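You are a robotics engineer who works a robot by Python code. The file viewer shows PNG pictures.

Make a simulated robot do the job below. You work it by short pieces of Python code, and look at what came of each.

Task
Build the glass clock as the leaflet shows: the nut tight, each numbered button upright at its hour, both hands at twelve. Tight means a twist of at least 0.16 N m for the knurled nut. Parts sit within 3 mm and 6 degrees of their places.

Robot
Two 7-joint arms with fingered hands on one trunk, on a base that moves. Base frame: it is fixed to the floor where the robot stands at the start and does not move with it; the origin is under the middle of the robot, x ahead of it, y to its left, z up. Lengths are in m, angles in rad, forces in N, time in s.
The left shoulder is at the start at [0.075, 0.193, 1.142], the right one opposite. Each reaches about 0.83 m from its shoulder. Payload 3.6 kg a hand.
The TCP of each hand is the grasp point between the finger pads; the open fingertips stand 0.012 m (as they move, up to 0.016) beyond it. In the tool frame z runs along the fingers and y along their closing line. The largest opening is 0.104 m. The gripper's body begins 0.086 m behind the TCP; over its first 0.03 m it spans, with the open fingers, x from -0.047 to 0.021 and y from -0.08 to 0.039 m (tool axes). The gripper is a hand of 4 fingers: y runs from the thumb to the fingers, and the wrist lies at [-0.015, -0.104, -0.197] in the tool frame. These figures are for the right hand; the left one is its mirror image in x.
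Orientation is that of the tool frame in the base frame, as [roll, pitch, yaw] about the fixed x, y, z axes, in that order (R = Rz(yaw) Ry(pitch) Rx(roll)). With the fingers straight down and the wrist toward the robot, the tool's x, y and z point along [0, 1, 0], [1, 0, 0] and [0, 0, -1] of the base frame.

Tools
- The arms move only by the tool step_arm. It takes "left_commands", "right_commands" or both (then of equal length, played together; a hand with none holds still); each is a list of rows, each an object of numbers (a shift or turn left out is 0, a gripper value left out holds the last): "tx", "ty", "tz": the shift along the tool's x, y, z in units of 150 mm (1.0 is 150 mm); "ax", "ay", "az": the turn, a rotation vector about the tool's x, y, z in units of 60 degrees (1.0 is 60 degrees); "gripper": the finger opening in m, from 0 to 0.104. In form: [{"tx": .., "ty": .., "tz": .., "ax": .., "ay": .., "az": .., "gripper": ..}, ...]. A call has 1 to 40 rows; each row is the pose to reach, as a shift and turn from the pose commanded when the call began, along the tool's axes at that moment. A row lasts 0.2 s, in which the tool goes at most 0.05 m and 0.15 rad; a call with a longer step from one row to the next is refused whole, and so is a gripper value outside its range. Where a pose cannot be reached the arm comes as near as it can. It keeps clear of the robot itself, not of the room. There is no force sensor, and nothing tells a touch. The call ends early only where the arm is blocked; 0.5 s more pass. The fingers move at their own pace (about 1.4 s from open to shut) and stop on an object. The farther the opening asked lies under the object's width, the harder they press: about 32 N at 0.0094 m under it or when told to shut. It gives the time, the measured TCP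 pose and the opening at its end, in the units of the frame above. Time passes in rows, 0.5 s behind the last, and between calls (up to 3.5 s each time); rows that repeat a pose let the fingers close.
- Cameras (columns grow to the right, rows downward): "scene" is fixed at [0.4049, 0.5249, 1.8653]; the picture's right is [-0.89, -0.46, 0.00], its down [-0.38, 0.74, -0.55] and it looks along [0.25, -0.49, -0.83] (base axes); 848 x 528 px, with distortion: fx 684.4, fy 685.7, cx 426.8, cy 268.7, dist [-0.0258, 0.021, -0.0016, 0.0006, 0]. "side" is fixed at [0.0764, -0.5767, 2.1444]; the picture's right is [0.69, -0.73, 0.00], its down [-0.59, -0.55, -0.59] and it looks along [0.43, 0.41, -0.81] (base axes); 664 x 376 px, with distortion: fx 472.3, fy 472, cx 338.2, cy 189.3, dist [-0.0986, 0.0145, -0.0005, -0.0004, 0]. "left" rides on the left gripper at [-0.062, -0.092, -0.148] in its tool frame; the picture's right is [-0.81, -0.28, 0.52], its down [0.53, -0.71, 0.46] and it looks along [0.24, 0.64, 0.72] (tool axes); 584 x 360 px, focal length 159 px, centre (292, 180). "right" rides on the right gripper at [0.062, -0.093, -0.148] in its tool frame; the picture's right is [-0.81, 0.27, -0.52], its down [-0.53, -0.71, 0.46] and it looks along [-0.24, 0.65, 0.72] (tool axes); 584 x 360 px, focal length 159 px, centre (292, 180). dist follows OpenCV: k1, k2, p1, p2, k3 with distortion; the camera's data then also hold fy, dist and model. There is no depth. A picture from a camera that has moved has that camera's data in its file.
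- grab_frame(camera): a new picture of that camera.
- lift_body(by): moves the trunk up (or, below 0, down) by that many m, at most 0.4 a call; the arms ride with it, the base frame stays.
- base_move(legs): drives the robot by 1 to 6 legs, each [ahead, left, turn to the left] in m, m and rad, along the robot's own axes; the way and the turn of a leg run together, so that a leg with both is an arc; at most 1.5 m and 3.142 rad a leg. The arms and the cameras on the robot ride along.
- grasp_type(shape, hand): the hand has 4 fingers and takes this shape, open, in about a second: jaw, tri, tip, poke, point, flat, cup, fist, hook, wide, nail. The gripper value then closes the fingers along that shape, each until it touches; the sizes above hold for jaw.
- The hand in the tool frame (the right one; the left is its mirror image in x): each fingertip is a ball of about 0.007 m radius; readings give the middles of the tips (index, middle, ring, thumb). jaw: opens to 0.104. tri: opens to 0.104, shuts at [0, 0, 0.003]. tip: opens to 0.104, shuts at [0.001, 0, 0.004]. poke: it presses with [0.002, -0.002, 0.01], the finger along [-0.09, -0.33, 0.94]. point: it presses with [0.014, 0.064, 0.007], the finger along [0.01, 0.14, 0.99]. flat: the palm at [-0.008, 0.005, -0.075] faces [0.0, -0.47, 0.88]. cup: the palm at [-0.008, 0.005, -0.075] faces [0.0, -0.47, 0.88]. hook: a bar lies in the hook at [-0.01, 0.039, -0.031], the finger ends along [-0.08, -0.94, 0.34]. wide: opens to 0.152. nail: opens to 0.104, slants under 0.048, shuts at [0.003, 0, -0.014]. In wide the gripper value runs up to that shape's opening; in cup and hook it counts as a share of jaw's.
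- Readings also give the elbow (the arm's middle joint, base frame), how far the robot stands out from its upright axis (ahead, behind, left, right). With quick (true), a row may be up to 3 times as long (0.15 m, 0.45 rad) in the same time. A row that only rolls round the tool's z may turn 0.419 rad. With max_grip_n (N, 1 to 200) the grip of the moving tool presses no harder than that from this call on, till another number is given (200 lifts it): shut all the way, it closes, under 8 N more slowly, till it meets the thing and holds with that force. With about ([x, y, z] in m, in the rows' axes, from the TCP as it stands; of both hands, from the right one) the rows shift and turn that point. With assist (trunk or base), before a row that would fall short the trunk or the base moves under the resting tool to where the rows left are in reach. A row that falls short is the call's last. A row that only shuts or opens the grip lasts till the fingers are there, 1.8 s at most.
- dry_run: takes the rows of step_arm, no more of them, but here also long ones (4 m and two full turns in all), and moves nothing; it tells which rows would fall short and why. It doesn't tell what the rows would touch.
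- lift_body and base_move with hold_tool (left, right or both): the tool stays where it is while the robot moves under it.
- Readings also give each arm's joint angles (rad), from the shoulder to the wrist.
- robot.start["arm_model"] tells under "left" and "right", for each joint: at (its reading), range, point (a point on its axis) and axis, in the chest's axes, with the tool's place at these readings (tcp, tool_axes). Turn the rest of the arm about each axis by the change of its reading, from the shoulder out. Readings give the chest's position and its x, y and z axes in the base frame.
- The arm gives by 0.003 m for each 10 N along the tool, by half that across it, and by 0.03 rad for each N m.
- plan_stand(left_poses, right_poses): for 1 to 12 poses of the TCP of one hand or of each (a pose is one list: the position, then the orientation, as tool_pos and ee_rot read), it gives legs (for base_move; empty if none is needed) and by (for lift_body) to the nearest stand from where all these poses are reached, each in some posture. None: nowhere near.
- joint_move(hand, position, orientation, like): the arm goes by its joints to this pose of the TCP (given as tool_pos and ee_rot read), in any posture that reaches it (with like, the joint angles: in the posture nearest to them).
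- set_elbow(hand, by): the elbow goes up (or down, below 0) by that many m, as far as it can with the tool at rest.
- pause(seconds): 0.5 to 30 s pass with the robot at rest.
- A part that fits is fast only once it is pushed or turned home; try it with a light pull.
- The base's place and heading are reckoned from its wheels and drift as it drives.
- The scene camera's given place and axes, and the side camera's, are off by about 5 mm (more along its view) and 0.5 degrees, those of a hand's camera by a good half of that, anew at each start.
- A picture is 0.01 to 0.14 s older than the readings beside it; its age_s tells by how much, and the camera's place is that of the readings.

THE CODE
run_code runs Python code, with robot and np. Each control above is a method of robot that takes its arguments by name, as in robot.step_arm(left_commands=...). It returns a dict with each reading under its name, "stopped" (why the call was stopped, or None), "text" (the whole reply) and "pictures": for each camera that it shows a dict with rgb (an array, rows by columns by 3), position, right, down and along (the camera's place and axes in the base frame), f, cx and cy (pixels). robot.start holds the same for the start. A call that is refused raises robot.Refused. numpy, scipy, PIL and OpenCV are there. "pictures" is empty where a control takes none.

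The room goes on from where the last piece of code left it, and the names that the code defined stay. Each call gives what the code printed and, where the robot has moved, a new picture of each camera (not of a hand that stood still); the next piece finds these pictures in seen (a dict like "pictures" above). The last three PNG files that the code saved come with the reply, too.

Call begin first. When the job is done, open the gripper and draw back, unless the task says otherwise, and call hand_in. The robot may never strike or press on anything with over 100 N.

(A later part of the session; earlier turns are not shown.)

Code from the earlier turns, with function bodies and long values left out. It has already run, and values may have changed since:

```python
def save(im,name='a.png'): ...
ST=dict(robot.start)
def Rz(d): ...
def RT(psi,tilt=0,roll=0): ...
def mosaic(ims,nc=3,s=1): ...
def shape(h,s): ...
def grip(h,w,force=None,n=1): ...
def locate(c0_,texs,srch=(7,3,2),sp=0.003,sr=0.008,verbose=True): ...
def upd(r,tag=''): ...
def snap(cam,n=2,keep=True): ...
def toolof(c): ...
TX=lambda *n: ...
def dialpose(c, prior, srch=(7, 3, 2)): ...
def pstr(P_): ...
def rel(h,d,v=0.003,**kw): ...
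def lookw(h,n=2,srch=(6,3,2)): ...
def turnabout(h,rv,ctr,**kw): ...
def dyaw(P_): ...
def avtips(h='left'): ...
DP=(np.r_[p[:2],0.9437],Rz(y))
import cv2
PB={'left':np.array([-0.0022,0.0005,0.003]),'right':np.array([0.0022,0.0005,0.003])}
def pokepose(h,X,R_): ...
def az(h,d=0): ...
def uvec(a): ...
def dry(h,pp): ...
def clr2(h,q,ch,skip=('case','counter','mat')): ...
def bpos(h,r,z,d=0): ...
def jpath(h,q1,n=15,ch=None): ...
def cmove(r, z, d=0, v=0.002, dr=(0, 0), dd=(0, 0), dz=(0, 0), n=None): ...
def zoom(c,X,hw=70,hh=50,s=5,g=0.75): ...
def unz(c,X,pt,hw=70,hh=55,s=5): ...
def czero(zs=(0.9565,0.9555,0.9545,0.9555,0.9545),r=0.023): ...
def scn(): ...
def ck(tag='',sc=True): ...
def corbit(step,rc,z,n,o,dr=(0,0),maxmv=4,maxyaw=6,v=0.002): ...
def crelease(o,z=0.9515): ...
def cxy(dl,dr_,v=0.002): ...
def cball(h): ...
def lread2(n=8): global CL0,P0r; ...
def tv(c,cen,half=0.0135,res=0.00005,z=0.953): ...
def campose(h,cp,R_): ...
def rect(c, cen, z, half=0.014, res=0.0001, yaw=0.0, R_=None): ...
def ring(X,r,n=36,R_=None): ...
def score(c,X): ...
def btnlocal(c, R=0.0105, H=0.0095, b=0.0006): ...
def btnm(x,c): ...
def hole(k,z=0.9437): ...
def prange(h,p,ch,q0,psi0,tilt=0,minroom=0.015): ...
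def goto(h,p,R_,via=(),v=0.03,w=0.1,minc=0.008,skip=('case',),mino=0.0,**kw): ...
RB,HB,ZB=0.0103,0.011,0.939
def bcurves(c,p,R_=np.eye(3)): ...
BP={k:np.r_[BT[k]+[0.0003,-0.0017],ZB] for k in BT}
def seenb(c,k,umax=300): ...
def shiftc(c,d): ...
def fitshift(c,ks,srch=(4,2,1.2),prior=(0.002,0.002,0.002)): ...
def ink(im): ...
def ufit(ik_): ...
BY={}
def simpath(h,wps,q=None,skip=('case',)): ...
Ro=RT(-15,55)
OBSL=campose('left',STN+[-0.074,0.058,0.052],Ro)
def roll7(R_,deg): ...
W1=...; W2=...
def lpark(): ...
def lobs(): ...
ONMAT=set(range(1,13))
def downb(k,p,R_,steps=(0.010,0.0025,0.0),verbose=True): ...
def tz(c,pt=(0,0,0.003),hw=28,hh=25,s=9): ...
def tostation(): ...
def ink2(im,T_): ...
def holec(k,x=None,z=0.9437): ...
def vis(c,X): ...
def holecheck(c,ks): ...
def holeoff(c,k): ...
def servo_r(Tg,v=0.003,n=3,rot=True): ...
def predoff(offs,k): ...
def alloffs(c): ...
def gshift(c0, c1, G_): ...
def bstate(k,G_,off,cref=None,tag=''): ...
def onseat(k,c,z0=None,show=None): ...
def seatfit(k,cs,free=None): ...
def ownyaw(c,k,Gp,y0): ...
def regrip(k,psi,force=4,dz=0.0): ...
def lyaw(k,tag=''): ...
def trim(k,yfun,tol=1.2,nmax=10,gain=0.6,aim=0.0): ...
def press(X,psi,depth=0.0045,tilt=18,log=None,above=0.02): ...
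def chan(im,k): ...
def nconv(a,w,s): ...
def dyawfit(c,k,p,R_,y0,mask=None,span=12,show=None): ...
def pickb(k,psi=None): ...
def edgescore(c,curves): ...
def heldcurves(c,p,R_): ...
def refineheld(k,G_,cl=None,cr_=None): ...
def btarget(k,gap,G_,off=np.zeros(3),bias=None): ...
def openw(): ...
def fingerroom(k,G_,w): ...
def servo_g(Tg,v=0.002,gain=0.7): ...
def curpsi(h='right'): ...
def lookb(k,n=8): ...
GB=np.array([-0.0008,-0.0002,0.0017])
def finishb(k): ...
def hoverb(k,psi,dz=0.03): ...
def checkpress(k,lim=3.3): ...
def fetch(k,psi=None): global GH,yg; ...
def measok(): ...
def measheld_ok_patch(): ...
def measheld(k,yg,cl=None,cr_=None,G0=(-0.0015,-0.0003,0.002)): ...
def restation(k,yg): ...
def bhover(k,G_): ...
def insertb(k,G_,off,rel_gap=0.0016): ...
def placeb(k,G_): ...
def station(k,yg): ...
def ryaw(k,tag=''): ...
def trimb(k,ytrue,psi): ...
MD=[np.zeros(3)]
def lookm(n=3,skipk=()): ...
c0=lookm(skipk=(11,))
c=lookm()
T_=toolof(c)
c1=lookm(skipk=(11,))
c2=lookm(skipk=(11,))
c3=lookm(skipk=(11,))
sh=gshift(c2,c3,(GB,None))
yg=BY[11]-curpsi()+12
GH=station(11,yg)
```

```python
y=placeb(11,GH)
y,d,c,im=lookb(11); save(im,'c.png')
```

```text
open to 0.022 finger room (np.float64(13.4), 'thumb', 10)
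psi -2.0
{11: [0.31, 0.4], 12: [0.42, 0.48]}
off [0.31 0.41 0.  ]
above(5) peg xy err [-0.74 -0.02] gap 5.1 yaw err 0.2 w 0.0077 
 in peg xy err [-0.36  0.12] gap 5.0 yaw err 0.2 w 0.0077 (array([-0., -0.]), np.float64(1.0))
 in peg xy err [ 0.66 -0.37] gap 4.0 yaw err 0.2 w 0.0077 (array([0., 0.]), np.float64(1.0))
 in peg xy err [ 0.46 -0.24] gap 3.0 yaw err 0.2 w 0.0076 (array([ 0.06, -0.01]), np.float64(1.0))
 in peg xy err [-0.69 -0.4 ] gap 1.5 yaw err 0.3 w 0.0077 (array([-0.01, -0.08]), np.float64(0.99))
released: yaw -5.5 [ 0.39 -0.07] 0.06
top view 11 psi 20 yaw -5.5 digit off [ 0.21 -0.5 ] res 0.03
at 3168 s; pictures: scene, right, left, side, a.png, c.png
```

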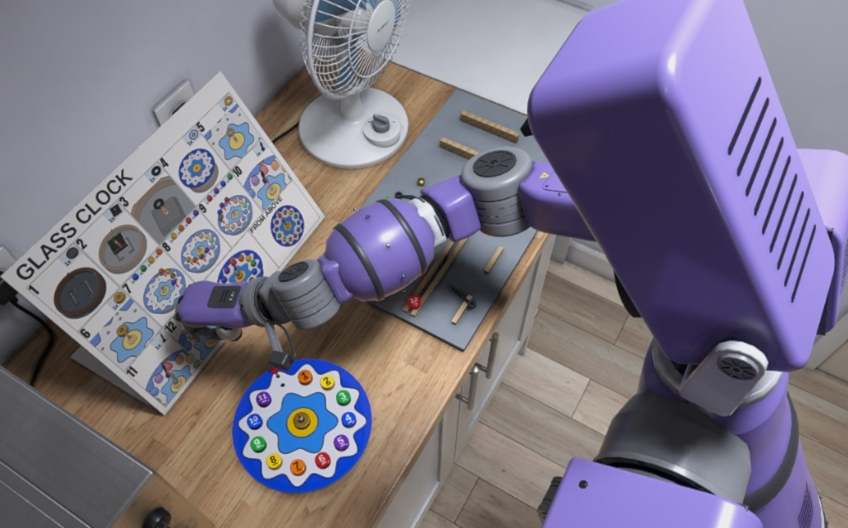

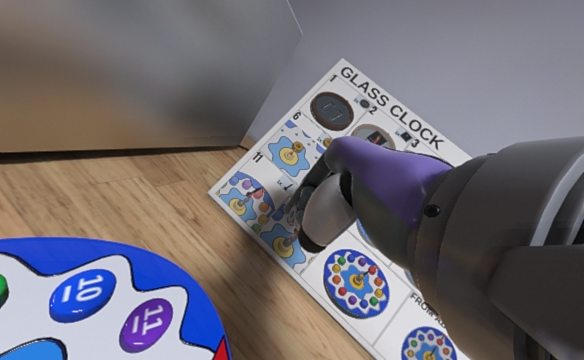

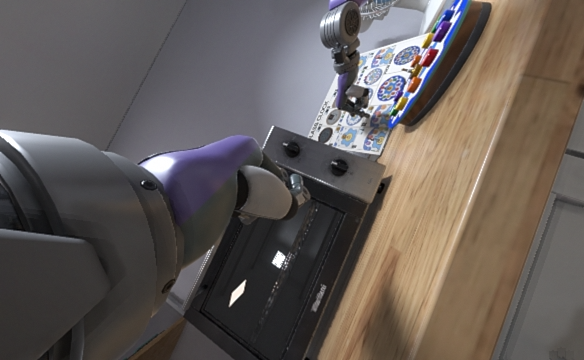

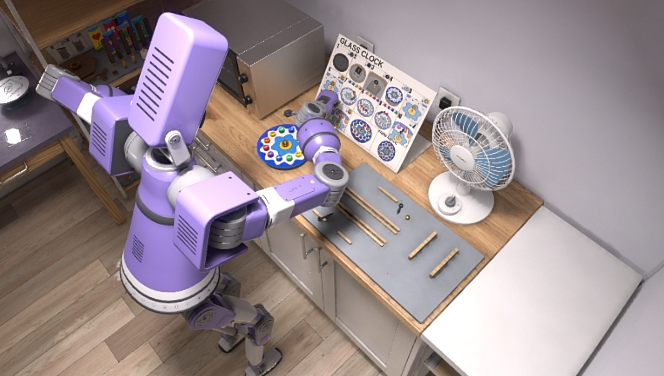

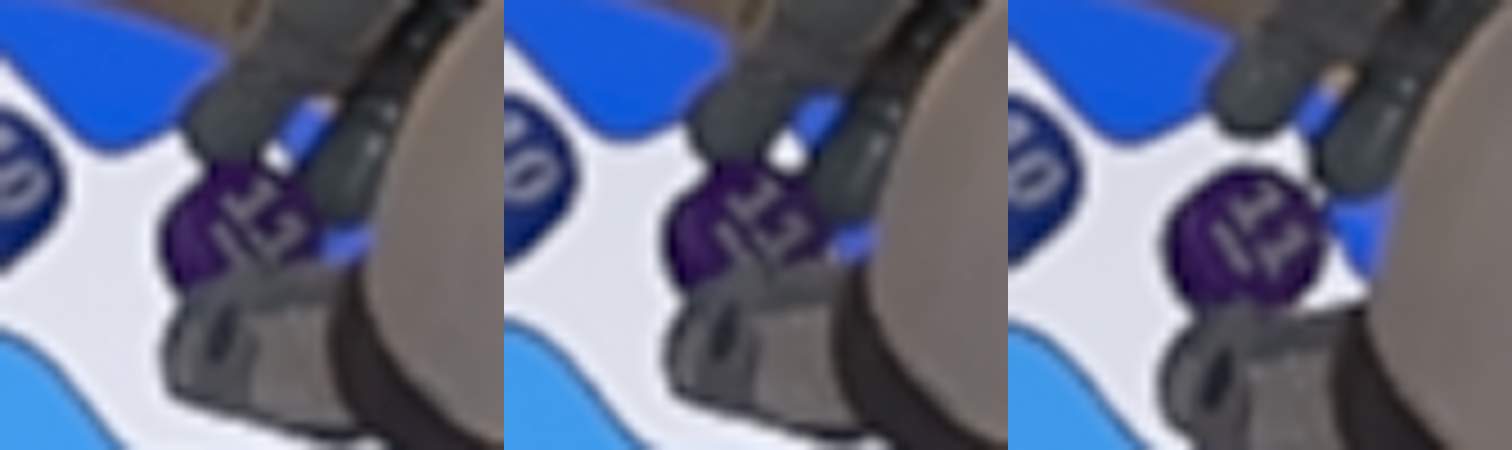

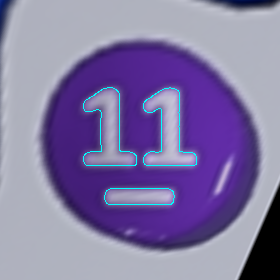

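```python
H=holec(11); Rk=RT(25,18); AZ=-70
goto('right',*pokepose('right',H+0.024*uvec(AZ)+[0,0,0.045],Rk),v=0.02)
OB=campose('left',H+[-0.088,0.060,0.088],Ro)
print(simpath('left',[W2,W1,OBSL,OB],skip=()))
goto('left',*OB,via=[W2,W1,OBSL],skip=(),minc=0.005)
def fpose(r,s,h=0.0087): return pokepose('right',H+r*uvec(AZ)+s*uvec(AZ+90)+[0,0,h],Rk)
servo_r(fpose(0.0225,0,0.022),v=0.005,rot=False); servo_r(fpose(0.021,0),v=0.003,rot=False); servo_r(fpose(0.020,0),v=0.002,rot=False)
def fst(k,tag=''):
    T_=toolof(lookw('right',2)); B=T_[0]+T_[1]@PB['right']-H
    return lyaw(k,tag+' r%.1f s%.1f h%.1f'%(B@uvec(AZ)*1e3,B@uvec(AZ+90)*1e3,B[2]*1e3))
y,im=fst(11,'free'); save(cv2.resize(im,None,fx=2,fy=2),'a.png')
```

```text
(np.float64(0.0), np.float64(0.26), (-0.0, 'oven/hand'), array([ 1.11,  0.96, -1.35,  1.69, -1.02, -0.61,  2.21]))
Traceback (most recent call last):
  File "code368", line 5, in <module>
    goto('left',*OB,via=[W2,W1,OBSL],skip=(),minc=0.005)
    ~~~~^^^^^^^^^^^^^^^^^^^^^^^^^^^^^^^^^^^^^^^^^^^^^^^^
  File "code311", line 8, in goto
    if worst[0]<minc or wo[0]<mino: raise RuntimeError('clearance %s %s'%(worst,wo))
                                    ^^^^^^^^^^^^^^^^^^^^^^^^^^^^^^^^^^^^^^^^^^^^^^^^
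RuntimeError: clearance (-0.0, 'oven/hand') (0.023, 'cam/cam')
at 3170 s; pictures: scene, right, side
```

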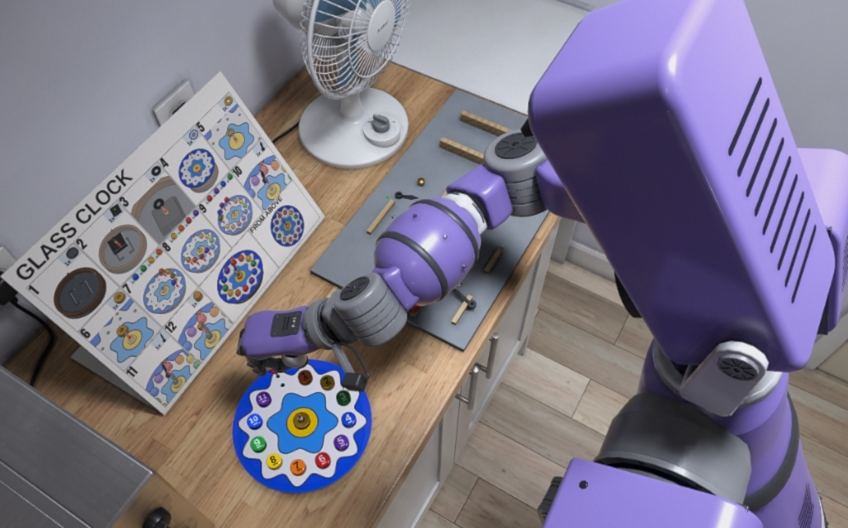

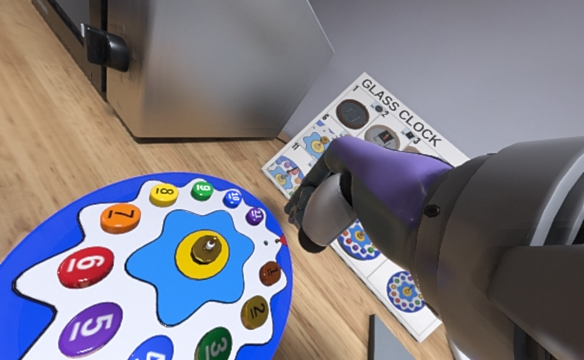

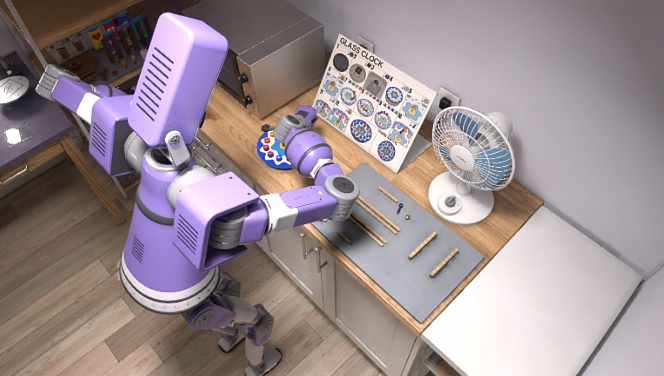

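```python
def fpose(r,s,h=0.0087): return pokepose('right',H+r*uvec(AZ)+s*uvec(AZ+90)+[0,0,h],Rk)
def fst(k,tag=''):
    c=lookw('right',8); T_=toolof(c); B=T_[0]+T_[1]@PB['right']-H
    y,d,res=dyawfit(c,k,holec(k)+[0,0,HB+0.0008],Rz(dyaw(DP)),-3)
    print(tag,'r%.1f s%.1f h%.1f'%(B@uvec(AZ)*1e3,B@uvec(AZ+90)*1e3,B[2]*1e3),'yaw',round(y,1),np.round(d,2),round(res,2)); return y,zoom(c,H+[0,0,0.01],26,24,9)
servo_r(fpose(0.0225,0,0.022),v=0.005,rot=False); y,i0=fst(11,'above')
servo_r(fpose(0.0215,0),v=0.003,rot=False); y,i1=fst(11,'down')
servo_r(fpose(0.0195,-0.0005),v=0.001,rot=False); y,i2=fst(11,'near'); save(np.hstack([i0,i1,i2]),'a.png')
```

```text
above r23.0 s-0.1 h21.7 yaw -5.1 [0.64 0.42] 0.07
down r20.4 s0.3 h7.9 yaw -5.6 [0.52 0.55] 0.07
near r20.4 s-1.3 h8.2 yaw -6.3 [0.75 0.53] 0.08
at 3174 s; pictures: scene, right, side, a.png
```

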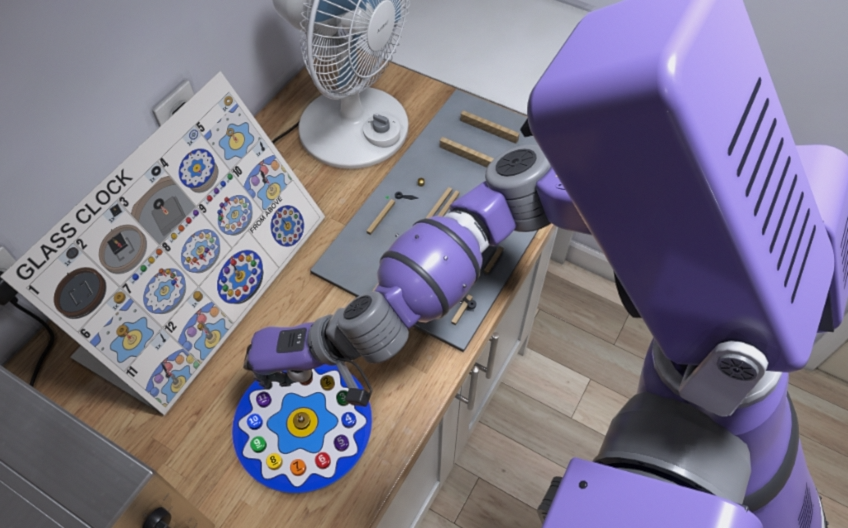

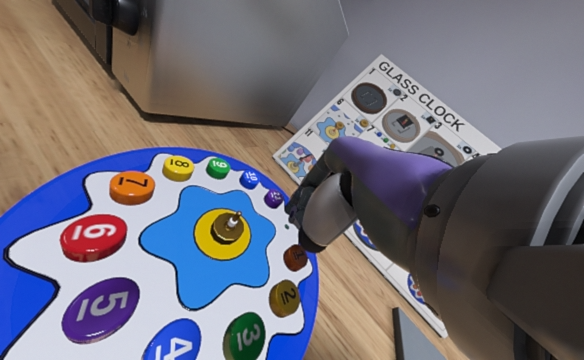

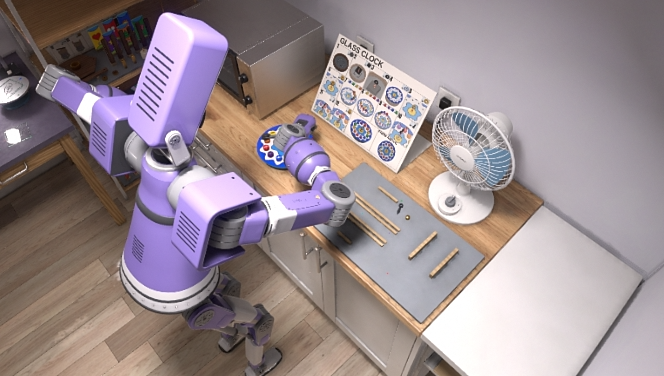

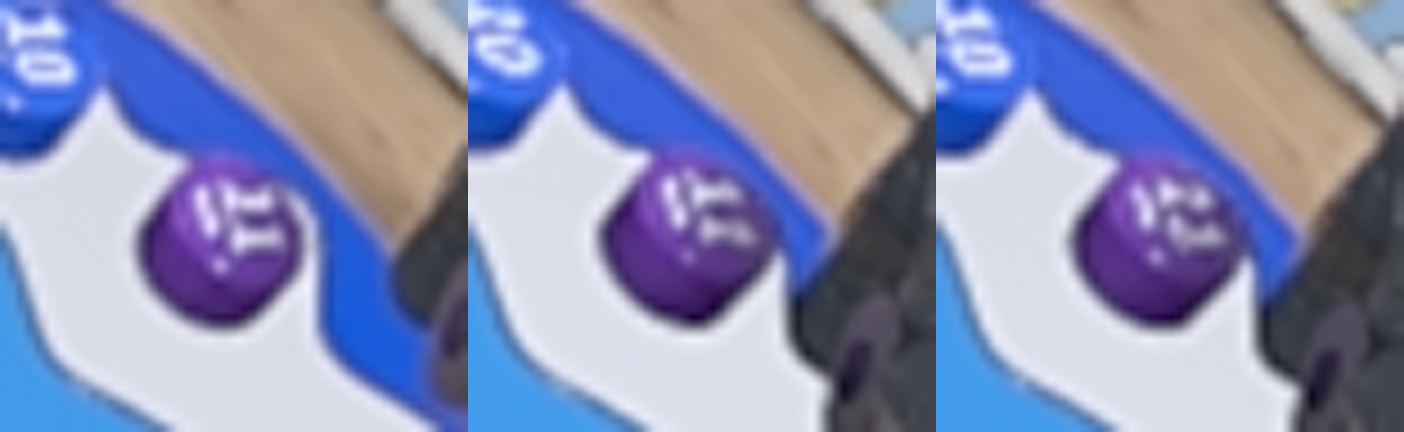

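```python
ur,ut=uvec(AZ),uvec(AZ+90); ys=[]
def rs():
    T_=toolof(lookw('right',2)); B=T_[0]+T_[1]@PB['right']-H; return B@ur,B@ut,B[2]
for it in range(12):
    r,s,h=rs()
    dr=-np.clip(r-0.0163,0,0.0009); ds=0.0004 if r<0.0178 else 0.0001
    rel('right',dr*ur+ds*ut+[0,0,np.clip(0.0088-h,-0.0003,0.0003)],0.001)
    y,im=fst(11,str(it)); ys.append(y)
    if y>-1.8: break
save(im,'a.png')
```

```text
0 r20.0 s-0.8 h8.6 yaw -7.0 [0.49 0.64] 0.07
1 r18.9 s-0.5 h8.8 yaw -5.4 [0.55 0.59] 0.08
2 r17.8 s-0.8 h8.9 yaw -7.2 [0.71 0.51] 0.07
3 r16.9 s-0.9 h8.9 yaw -5.3 [0.7  0.59] 0.08
4 r15.2 s-0.1 h8.7 yaw -5.3 [-0.2   1.09] 0.08
5 r15.3 s0.1 h8.8 yaw -6.7 [0.12 1.11] 0.08
6 r15.9 s0.2 h8.8 yaw -7.2 [-0.1   1.16] 0.07
7 r16.0 s1.1 h9.0 yaw -4.8 [0.07 1.14] 0.08
8 r15.9 s1.3 h9.7 yaw -6.1 [0.05 1.13] 0.07
9 r15.8 s1.6 h8.7 yaw -6.4 [-0.08  1.19] 0.08
10 r15.7 s2.1 h9.0 yaw -6.2 [0.04 1.07] 0.08
11 r15.8 s2.1 h9.1 yaw -4.1 [0.08 1.03] 0.08
at 3179 s; pictures: scene, right, side, a.png
```

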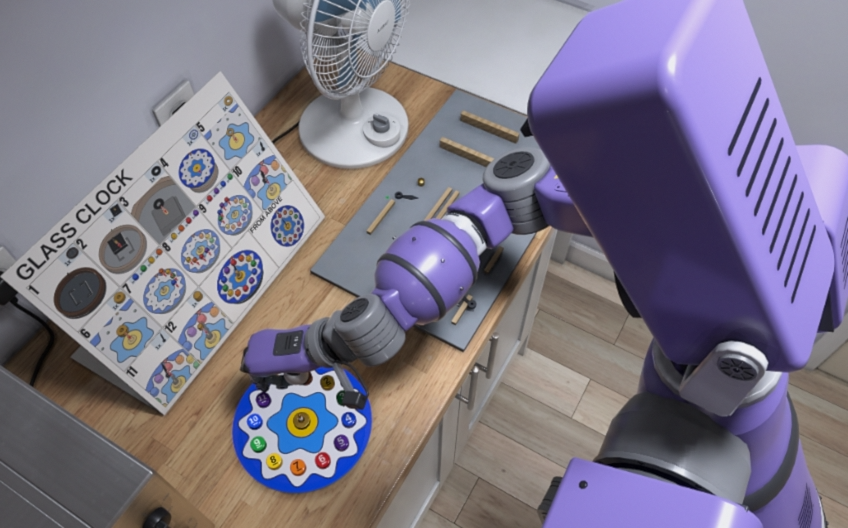

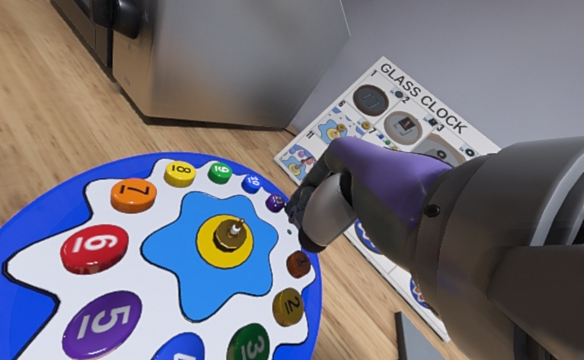

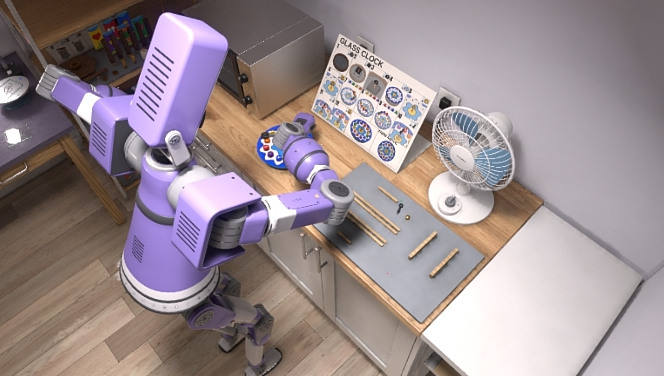

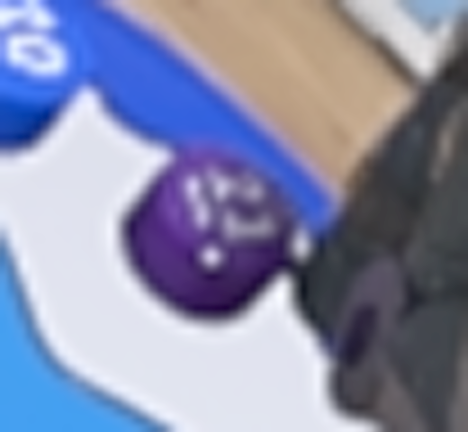

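```python
for it in range(8):
    r,s,h=rs(); rr_=np.hypot(r,s)
    dr=-np.clip(rr_-0.0147,-0.0003,0.0006); ds=0.0004
    rel('right',dr*ur+ds*ut+[0,0,np.clip(0.0086-h,-0.0003,0.0003)],0.001)
    y,im=fst(11,str(it))
    if y>-2.2: break
save(im,'a.png')
```

```text
0 r14.8 s2.3 h8.0 yaw -5.8 [-0.05  1.15] 0.08
1 r14.6 s3.1 h8.0 yaw -5.0 [0.14 1.15] 0.08
2 r14.6 s3.2 h8.3 yaw -4.2 [-0.11  1.09] 0.08
3 r14.6 s4.1 h9.2 yaw -6.9 [-0.02  1.09] 0.08
4 r13.9 s4.0 h8.4 yaw -5.9 [0.12 1.13] 0.08
5 r14.1 s5.1 h9.5 yaw -8.9 [-0.17  1.4 ] 0.07
6 r14.1 s5.2 h9.6 yaw -13.7 [0.05 1.38] 0.08
7 r13.5 s5.0 h8.6 yaw -8.9 [-0.4   1.21] 0.08
at 3183 s; pictures: scene, right, side, a.png
```

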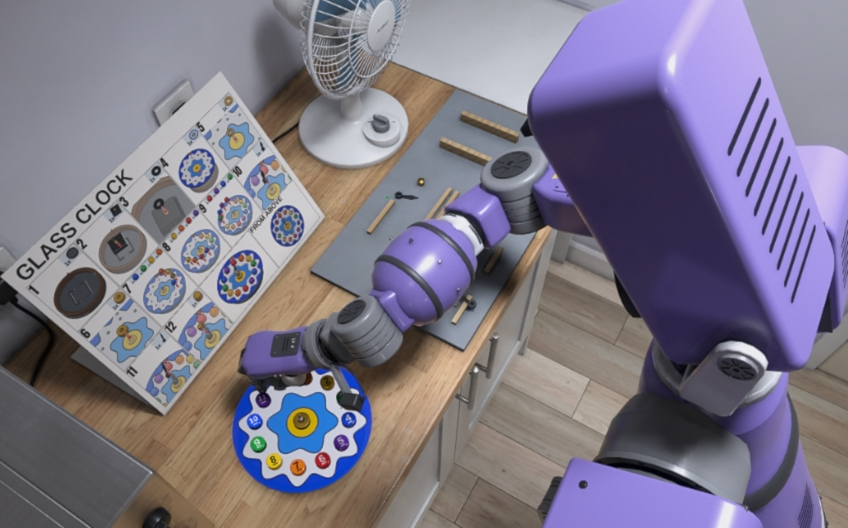

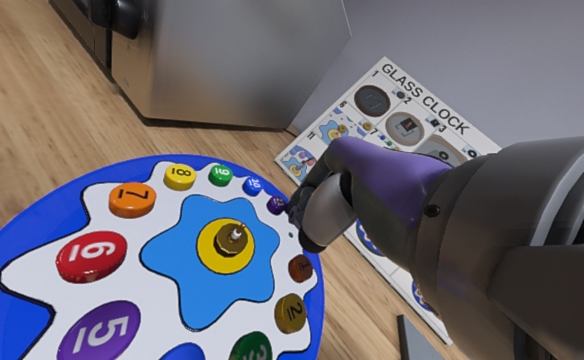

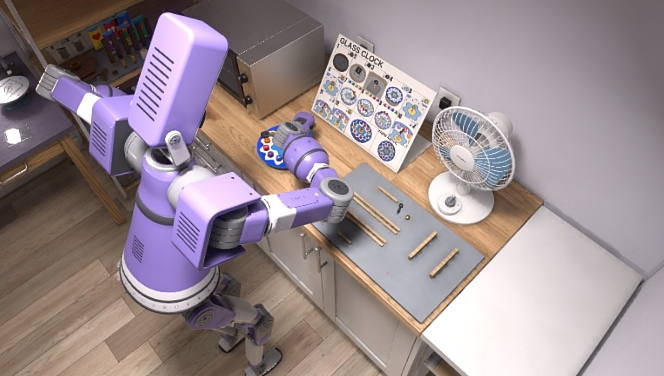

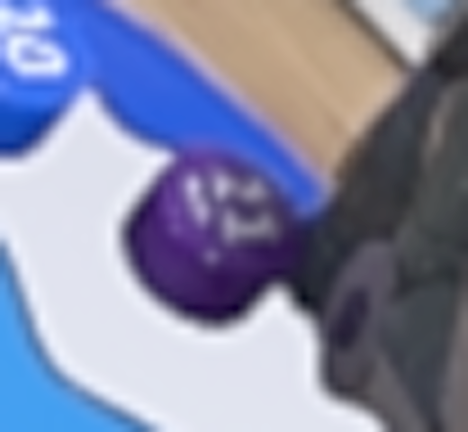

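```python
a_=uvec(AZ+20)
rel('right',a_*0.006,0.001); y,im=fst(11,'off')
y,d,c,im=lookb(11); save(im,'c.png')
```

```text
off r17.9 s7.5 h8.4 yaw -8.8 [-0.06  1.09] 0.08
top view 11 psi 20 yaw -8.5 digit off [-0.34  0.13] res 0.03
at 3189 s; pictures: scene, right, side, c.png
```

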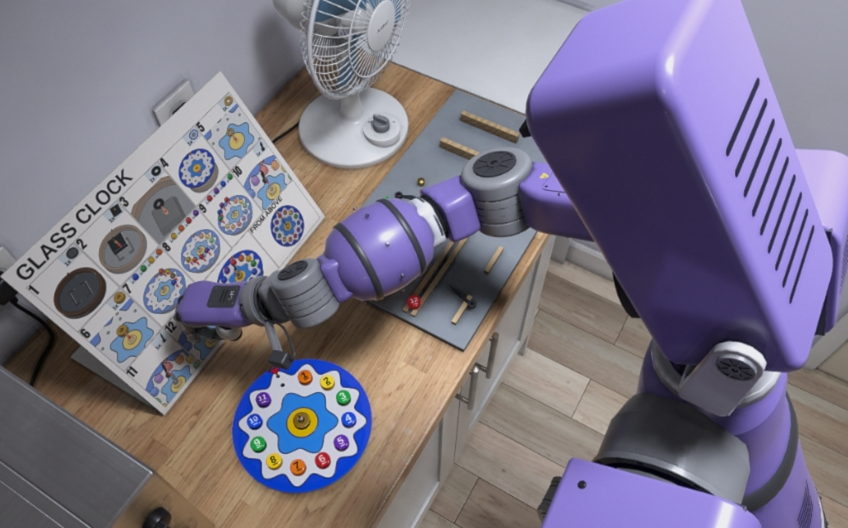

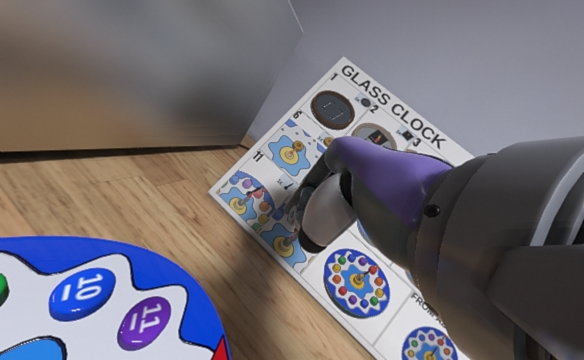

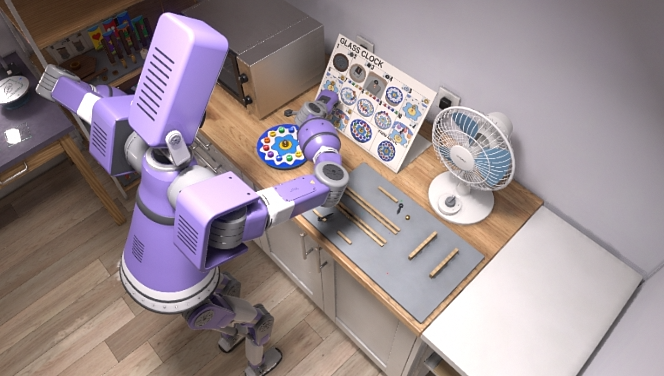

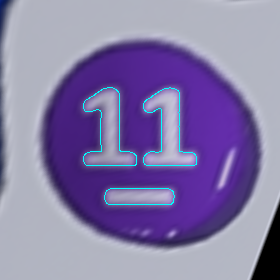

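```python
k=11; R_=RT(3,0); p=holec(k)+[0.0001,0.0006,HB+0.0007]-R_@np.array([-0.0012,-0.0002,0.0007])
goto('right',p+[0,0,0.04],R_,v=0.015); shape('right','tri'); grip('right',0.025,n=5)
servo_r((p+[0,0,0.014],R_),v=0.005); servo_r((p+[0,0,0.004],R_),v=0.003,rot=False)
for it in range(4):
    servo_g((p,R_)); e=toolof(lookw('right',3))[0]-p; print(np.round(e*1e3,2))
    if np.linalg.norm(e[:2])<0.0005 and abs(e[2])<0.0003: break
y0,i0=ryaw(k,'open')
grip('right',0,force=5,n=1); c1=lookw('right',4); print(ST['right_grip_width'],np.round(avtips('right')*1e3,1).tolist())
rel('right',[0,0,0.008],0.002); c2=lookw('right',4); print(ST['right_grip_width'],gshift(c1,c2,(GB,None)))
save(np.hstack([i0,tz(c1),tz(c2)]),'a.png')
```

```text
[0.3  0.5  0.69]
[0.17 0.5  0.6 ]
[-0.26  0.54  0.52]
[-0.62  0.3   0.45]
open -9.3 [-0.79  0.55] 0.08 0.0258
0.0137 [[9.2, 13.3, 4.4], [-10.1, 14.9, 3.8], [-25.2, -6.4, -56.3], [-0.2, -17.2, 2.1]]
0.0092 (array([-1.11,  0.32]), np.float64(0.93))
at 3202 s; pictures: scene, right, side, a.png
```

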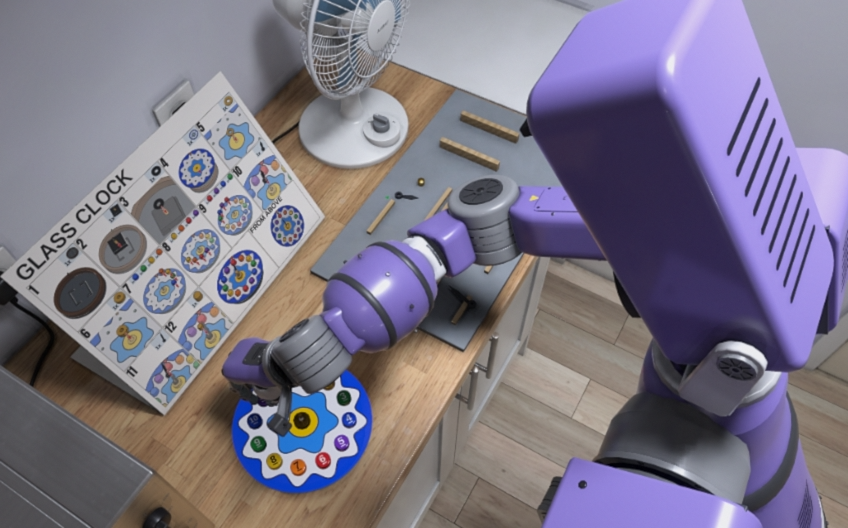

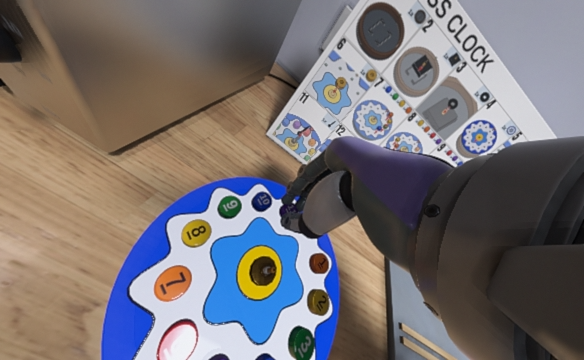

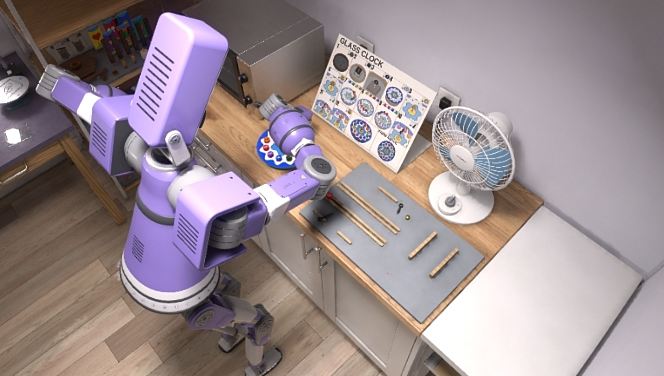

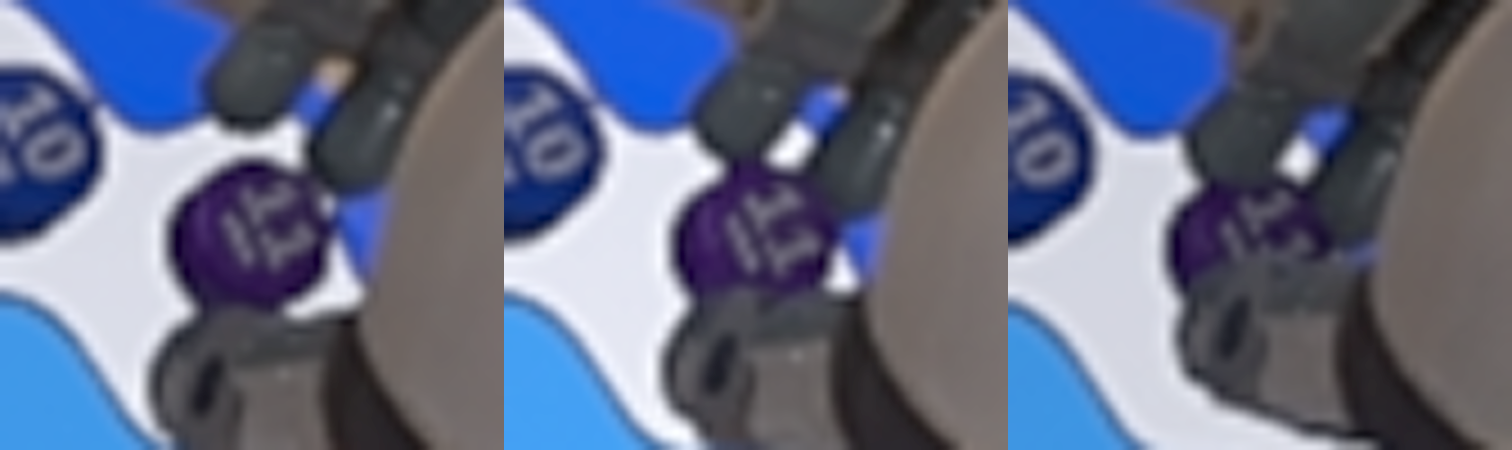

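```python
cc=locate(snap('right',3),TX('leaf','counter'),verbose=False); print('hand rose',np.round((toolof(cc)[0]-p)*1e3,1),pstr(dialpose(cc,DP)))
print('scene',pstr(scn()))
rel('right',[0,0,-0.006],0.001)
cc=locate(snap('right',3),TX('leaf','counter'),verbose=False); print('hand',np.round((toolof(cc)[0]-p)*1e3,1),pstr(dialpose(cc,DP)),ST['right_grip_width'])
grip('right',0.025,n=7); y0,i0=ryaw(k,'open'); save(i0,'a.png')
```

```text
hand rose [-0.3 -0.9  4.6] [0.7146 0.2907 0.9459] yaw -31.09 tilt [-1.77  1.79]
scene [0.7144 0.291  0.9455] yaw -31.34 tilt [-0.04 -0.01]
hand [ 0.1 -0.5  1.5] [0.7148 0.2908 0.9448] yaw -30.88 tilt [-1.49  2.05] 0.0085
open -9.1 [-0.09  0.28] 0.06 0.0254
at 3205 s; pictures: scene, right, side, a.png
```

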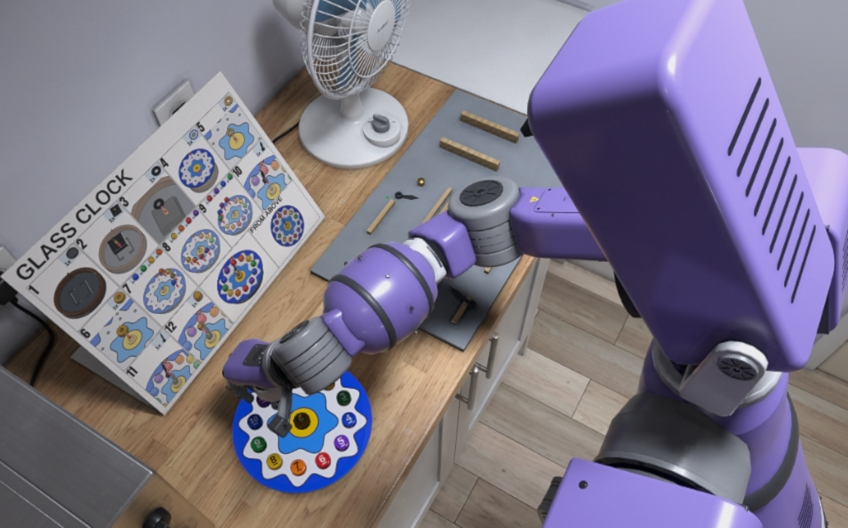

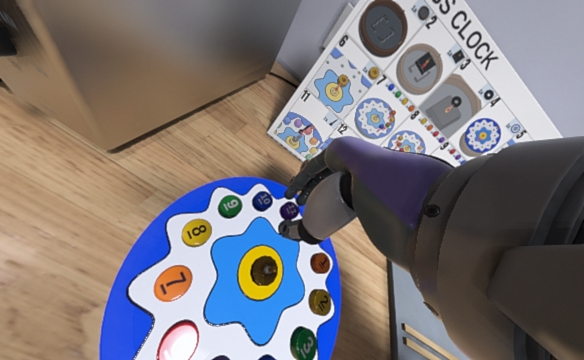

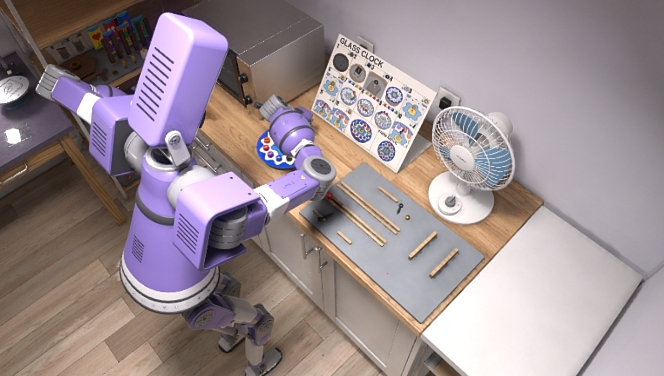

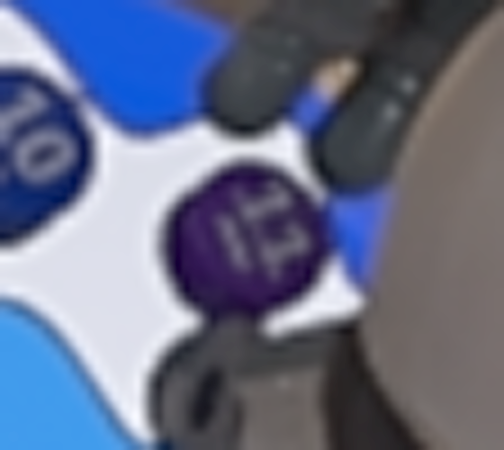

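```python
print(pstr(scn())); c=lookw('right',4); print(np.round((toolof(c)[0]-p)*1e3,1))
def lowgrip(k,psi,force,zt=0.0004,gx=-0.0012,gy=-0.0005):
    R_=RT(psi,0); p=holec(k)+[0.0003,0.0004,HB]-R_@np.array([gx,gy,zt])
    servo_r((p+[0,0,0.003],R_),v=0.002)
    for it in range(5):
        servo_g((p,R_),gain=0.6); e=toolof(lookw('right',3))[0]-p
        if np.linalg.norm(e[:2])<0.0005 and e[2]<0.0009: break
        if it>=1 and e[2]>0: p=p+[0,0,0.6*e[2]]    # resting on the dial: do not wind up
    print('at',np.round(e*1e3,2),np.round(toolof(lookw('right',3))[0][2],4))
    y0,i0=ryaw(k,'open'); grip('right',0,force=force,n=2); y1,i1=ryaw(k,'held'); return y0,y1,i0,i1
y0,y1,i0,i1=lowgrip(11,-3,7)
ims=[i0,i1]
for it in range(4):
    turnabout('right',[0,0,3.5],holec(11)+[0,0,HB],w=0.03); y,im=ryaw(11,'turn %.1f'%(3.5*it+3.5)); ims.append(im)
    if y>-2 or ST['right_grip_width']<0.009: break
save(mosaic(ims,3),'a.png')
```

```text
[0.7143 0.2912 0.9451] yaw -31.21 tilt [-0.    0.01]
[-0.2 -0.7  0.7]
at [ 0.44  0.04 -0.08] 0.9565
open -7.5 [-0.07  0.29] 0.06 0.0261
held -9.8 [-0.17  0.29] 0.06 0.0106
turn 3.5 -9.1 [-0.14  0.27] 0.07 0.0124
turn 7.0 -4.8 [-0.75  0.51] 0.07 0.0124
turn 10.5 0.1 [-0.67  0.13] 0.06 0.0126
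at 3213 s; pictures: scene, right, side, a.png
```

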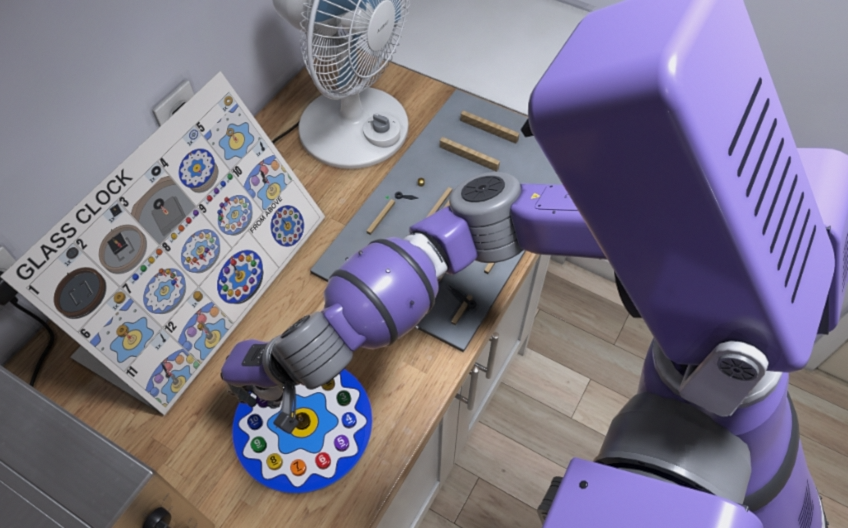

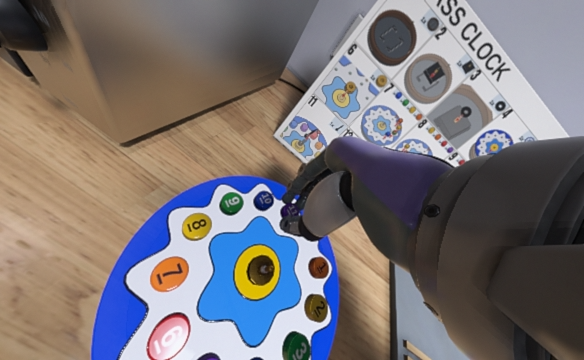

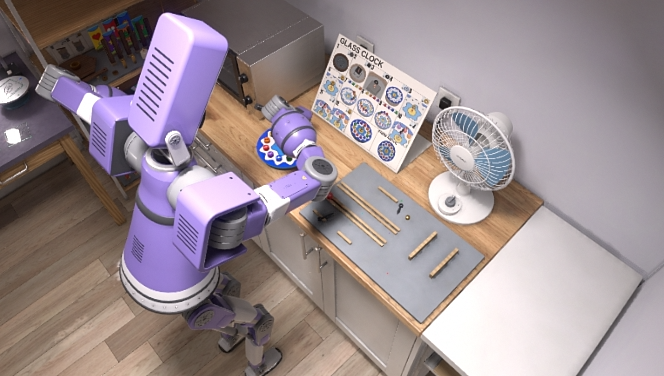

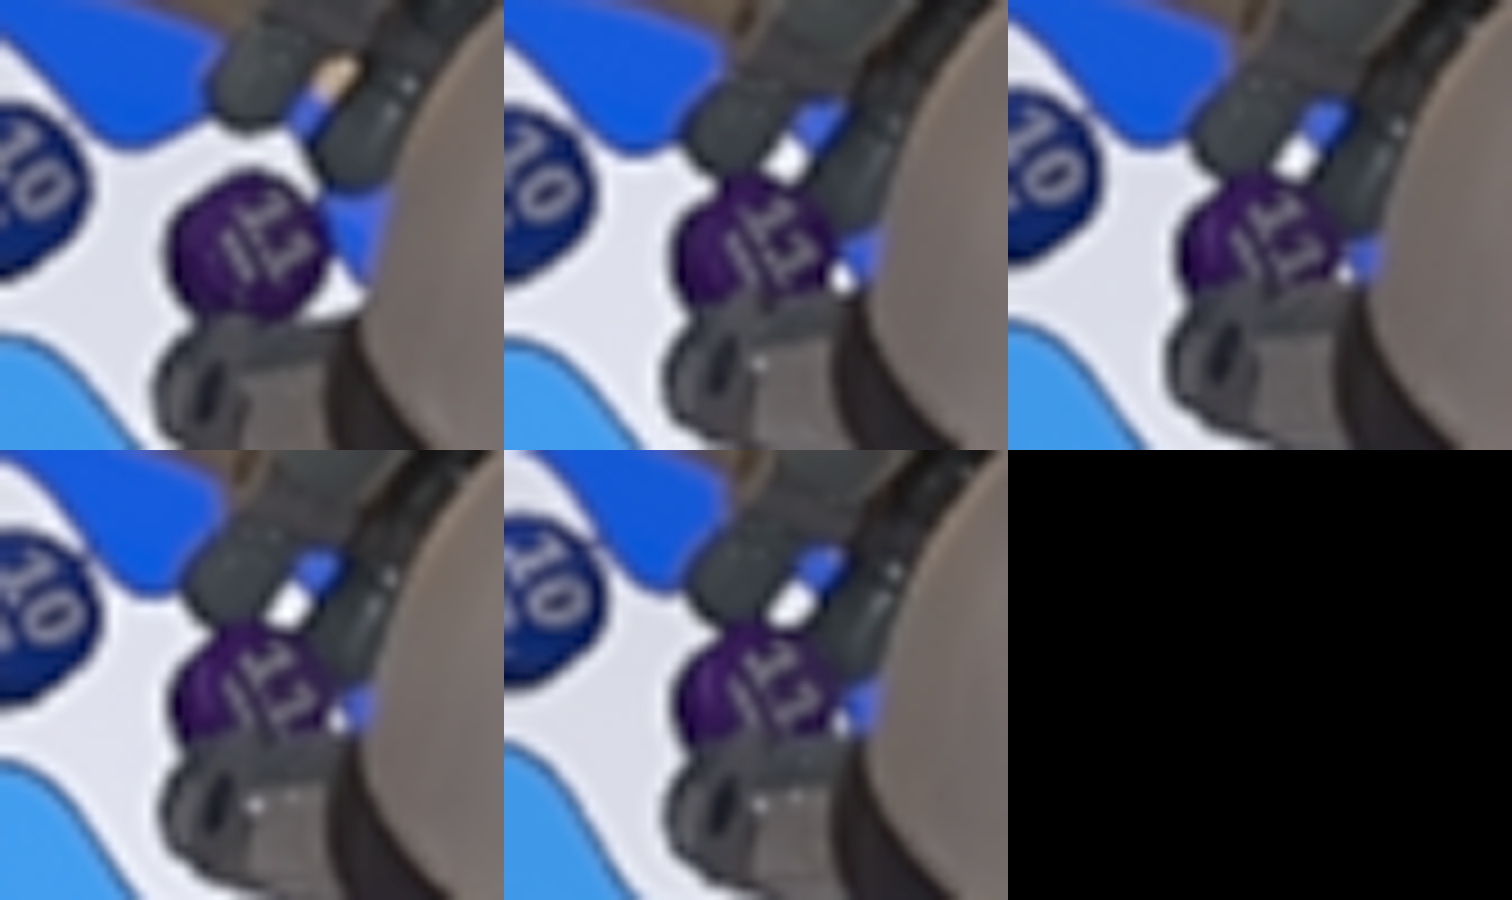

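```python
grip('right',0.025,n=7); y,i0=ryaw(11,'released')
y,d,c,im=lookb(11); save(im,'c.png')
```

```text
released -2.8 [-0.4   0.06] 0.08 0.0256
top view 11 psi 20 yaw -3.7 digit off [-0.06 -0.21] res 0.03
at 3220 s; pictures: scene, right, side, c.png
```

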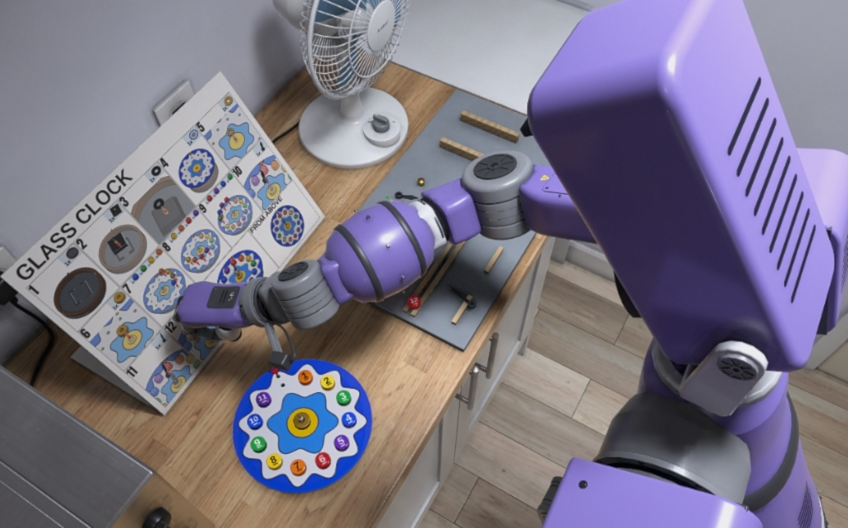

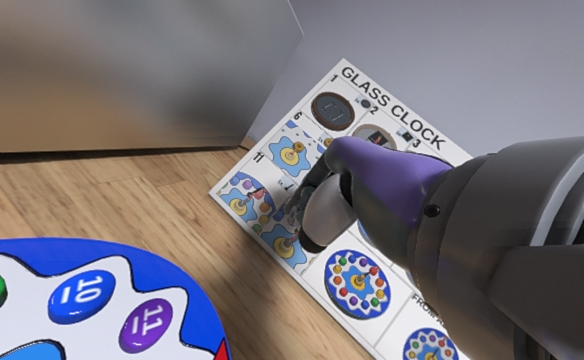

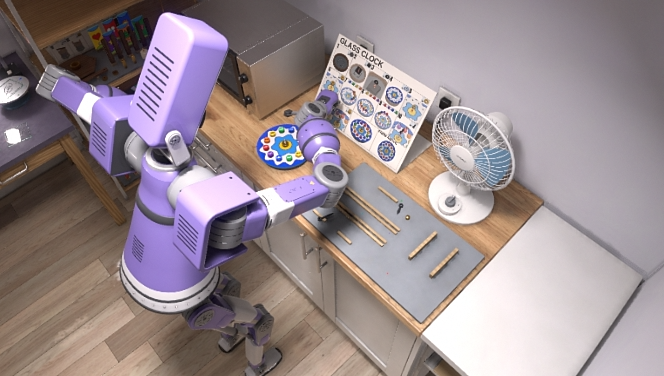

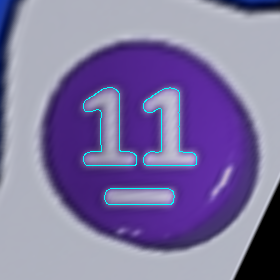

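```python
def twistb(k,psi,aim,sg=1):
    R_=RT(psi,0); p=holec(k)+[0,0,HB]-R_@np.array([-0.0012,-0.0005,0.0004])
    goto('right',p+[0,0,0.04],R_,v=0.015); shape('right','tri'); grip('right',0.025,n=5)
    servo_r((p+[0,0,0.014],R_),v=0.005)
    y0,y1,i0,i1=lowgrip(k,psi,7); y=y1
    for it in range(6):
        turnabout('right',[0,0,sg*float(np.clip(abs(aim-y)*0.7,1.2,3.5))],holec(k)+[0,0,HB],w=0.03); y,im=ryaw(k,'turn')
        if sg*(y-aim)>-1.0 or ST['right_grip_width']<0.009: break
    grip('right',0.025,n=7); y,i0=ryaw(k,'released')
    y,d,c,im=lookb(k); save(im,'c.png'); return y
y=twistb(11,-3,3.3)
```

```text
at [-1.05  0.79 -0.11] 0.9565
open -3.8 [-0.48  0.11] 0.05 0.0246
held -6.9 [-0.1   0.34] 0.08 0.0091
turn -6.6 [-0.11  0.25] 0.07 0.013
turn -6.8 [-0.14  0.21] 0.08 0.0126
turn -3.5 [-0.1   0.21] 0.07 0.0125
turn 0.3 [-0.18  0.07] 0.08 0.0115
turn 1.9 [-0.14  0.09] 0.08 0.0115
turn 3.7 [-0.19  0.11] 0.08 0.0115
released 3.4 [-0.16  0.35] 0.09 0.0235
top view 11 psi 20 yaw 3.3 digit off [0.19 0.09] res 0.03
at 3246 s; pictures: scene, side, c.png
```

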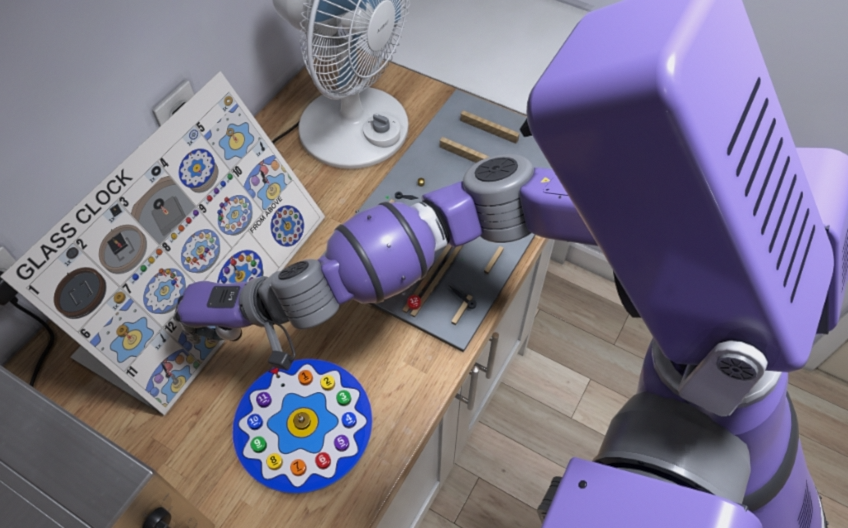

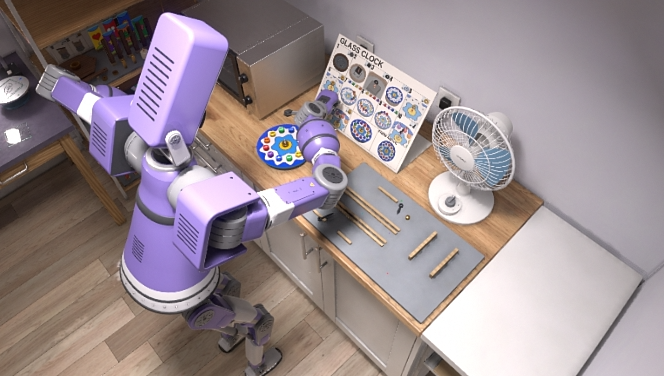

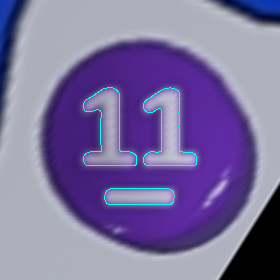

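```python
def twistb(k,psi,aim=0.5):
    R_=RT(psi,0); p=holec(k)+[0,0,HB]-R_@np.array([-0.0012,-0.0005,0.0004])
    goto('right',p+[0,0,0.04],R_,v=0.015); shape('right','tri'); grip('right',0.025,n=5)
    servo_r((p+[0,0,0.014],R_),v=0.005)
    y0,y,i0,i1=lowgrip(k,psi,7)
    for it in range(6):
        if abs(y-aim)<1.2: break
        turnabout('right',[0,0,float(np.sign(aim-y)*np.clip(abs(aim-y)*0.7,1.2,3.0))],holec(k)+[0,0,HB],w=0.03); y,im=ryaw(k,'turn')
    grip('right',0.025,n=7); y,i0=ryaw(k,'released')
    y,d,c,im=lookb(k); save(im,'c.png'); return y
y=twistb(11,0)
```

```text
at [0.08 0.74 0.03] 0.9566
open 2.8 [-0.11  0.26] 0.09 0.0253
held 2.2 [-0.23  0.23] 0.07 0.0112
turn 2.0 [-0.28  0.24] 0.08 0.0111
turn 1.4 [-0.23  0.24] 0.09 0.0106
released 2.2 [-0.56 -0.13] 0.07 0.024
top view 11 psi 20 yaw 3.4 digit off [-0.04 -0.21] res 0.03
at 3268 s; pictures: scene, side, c.png
```

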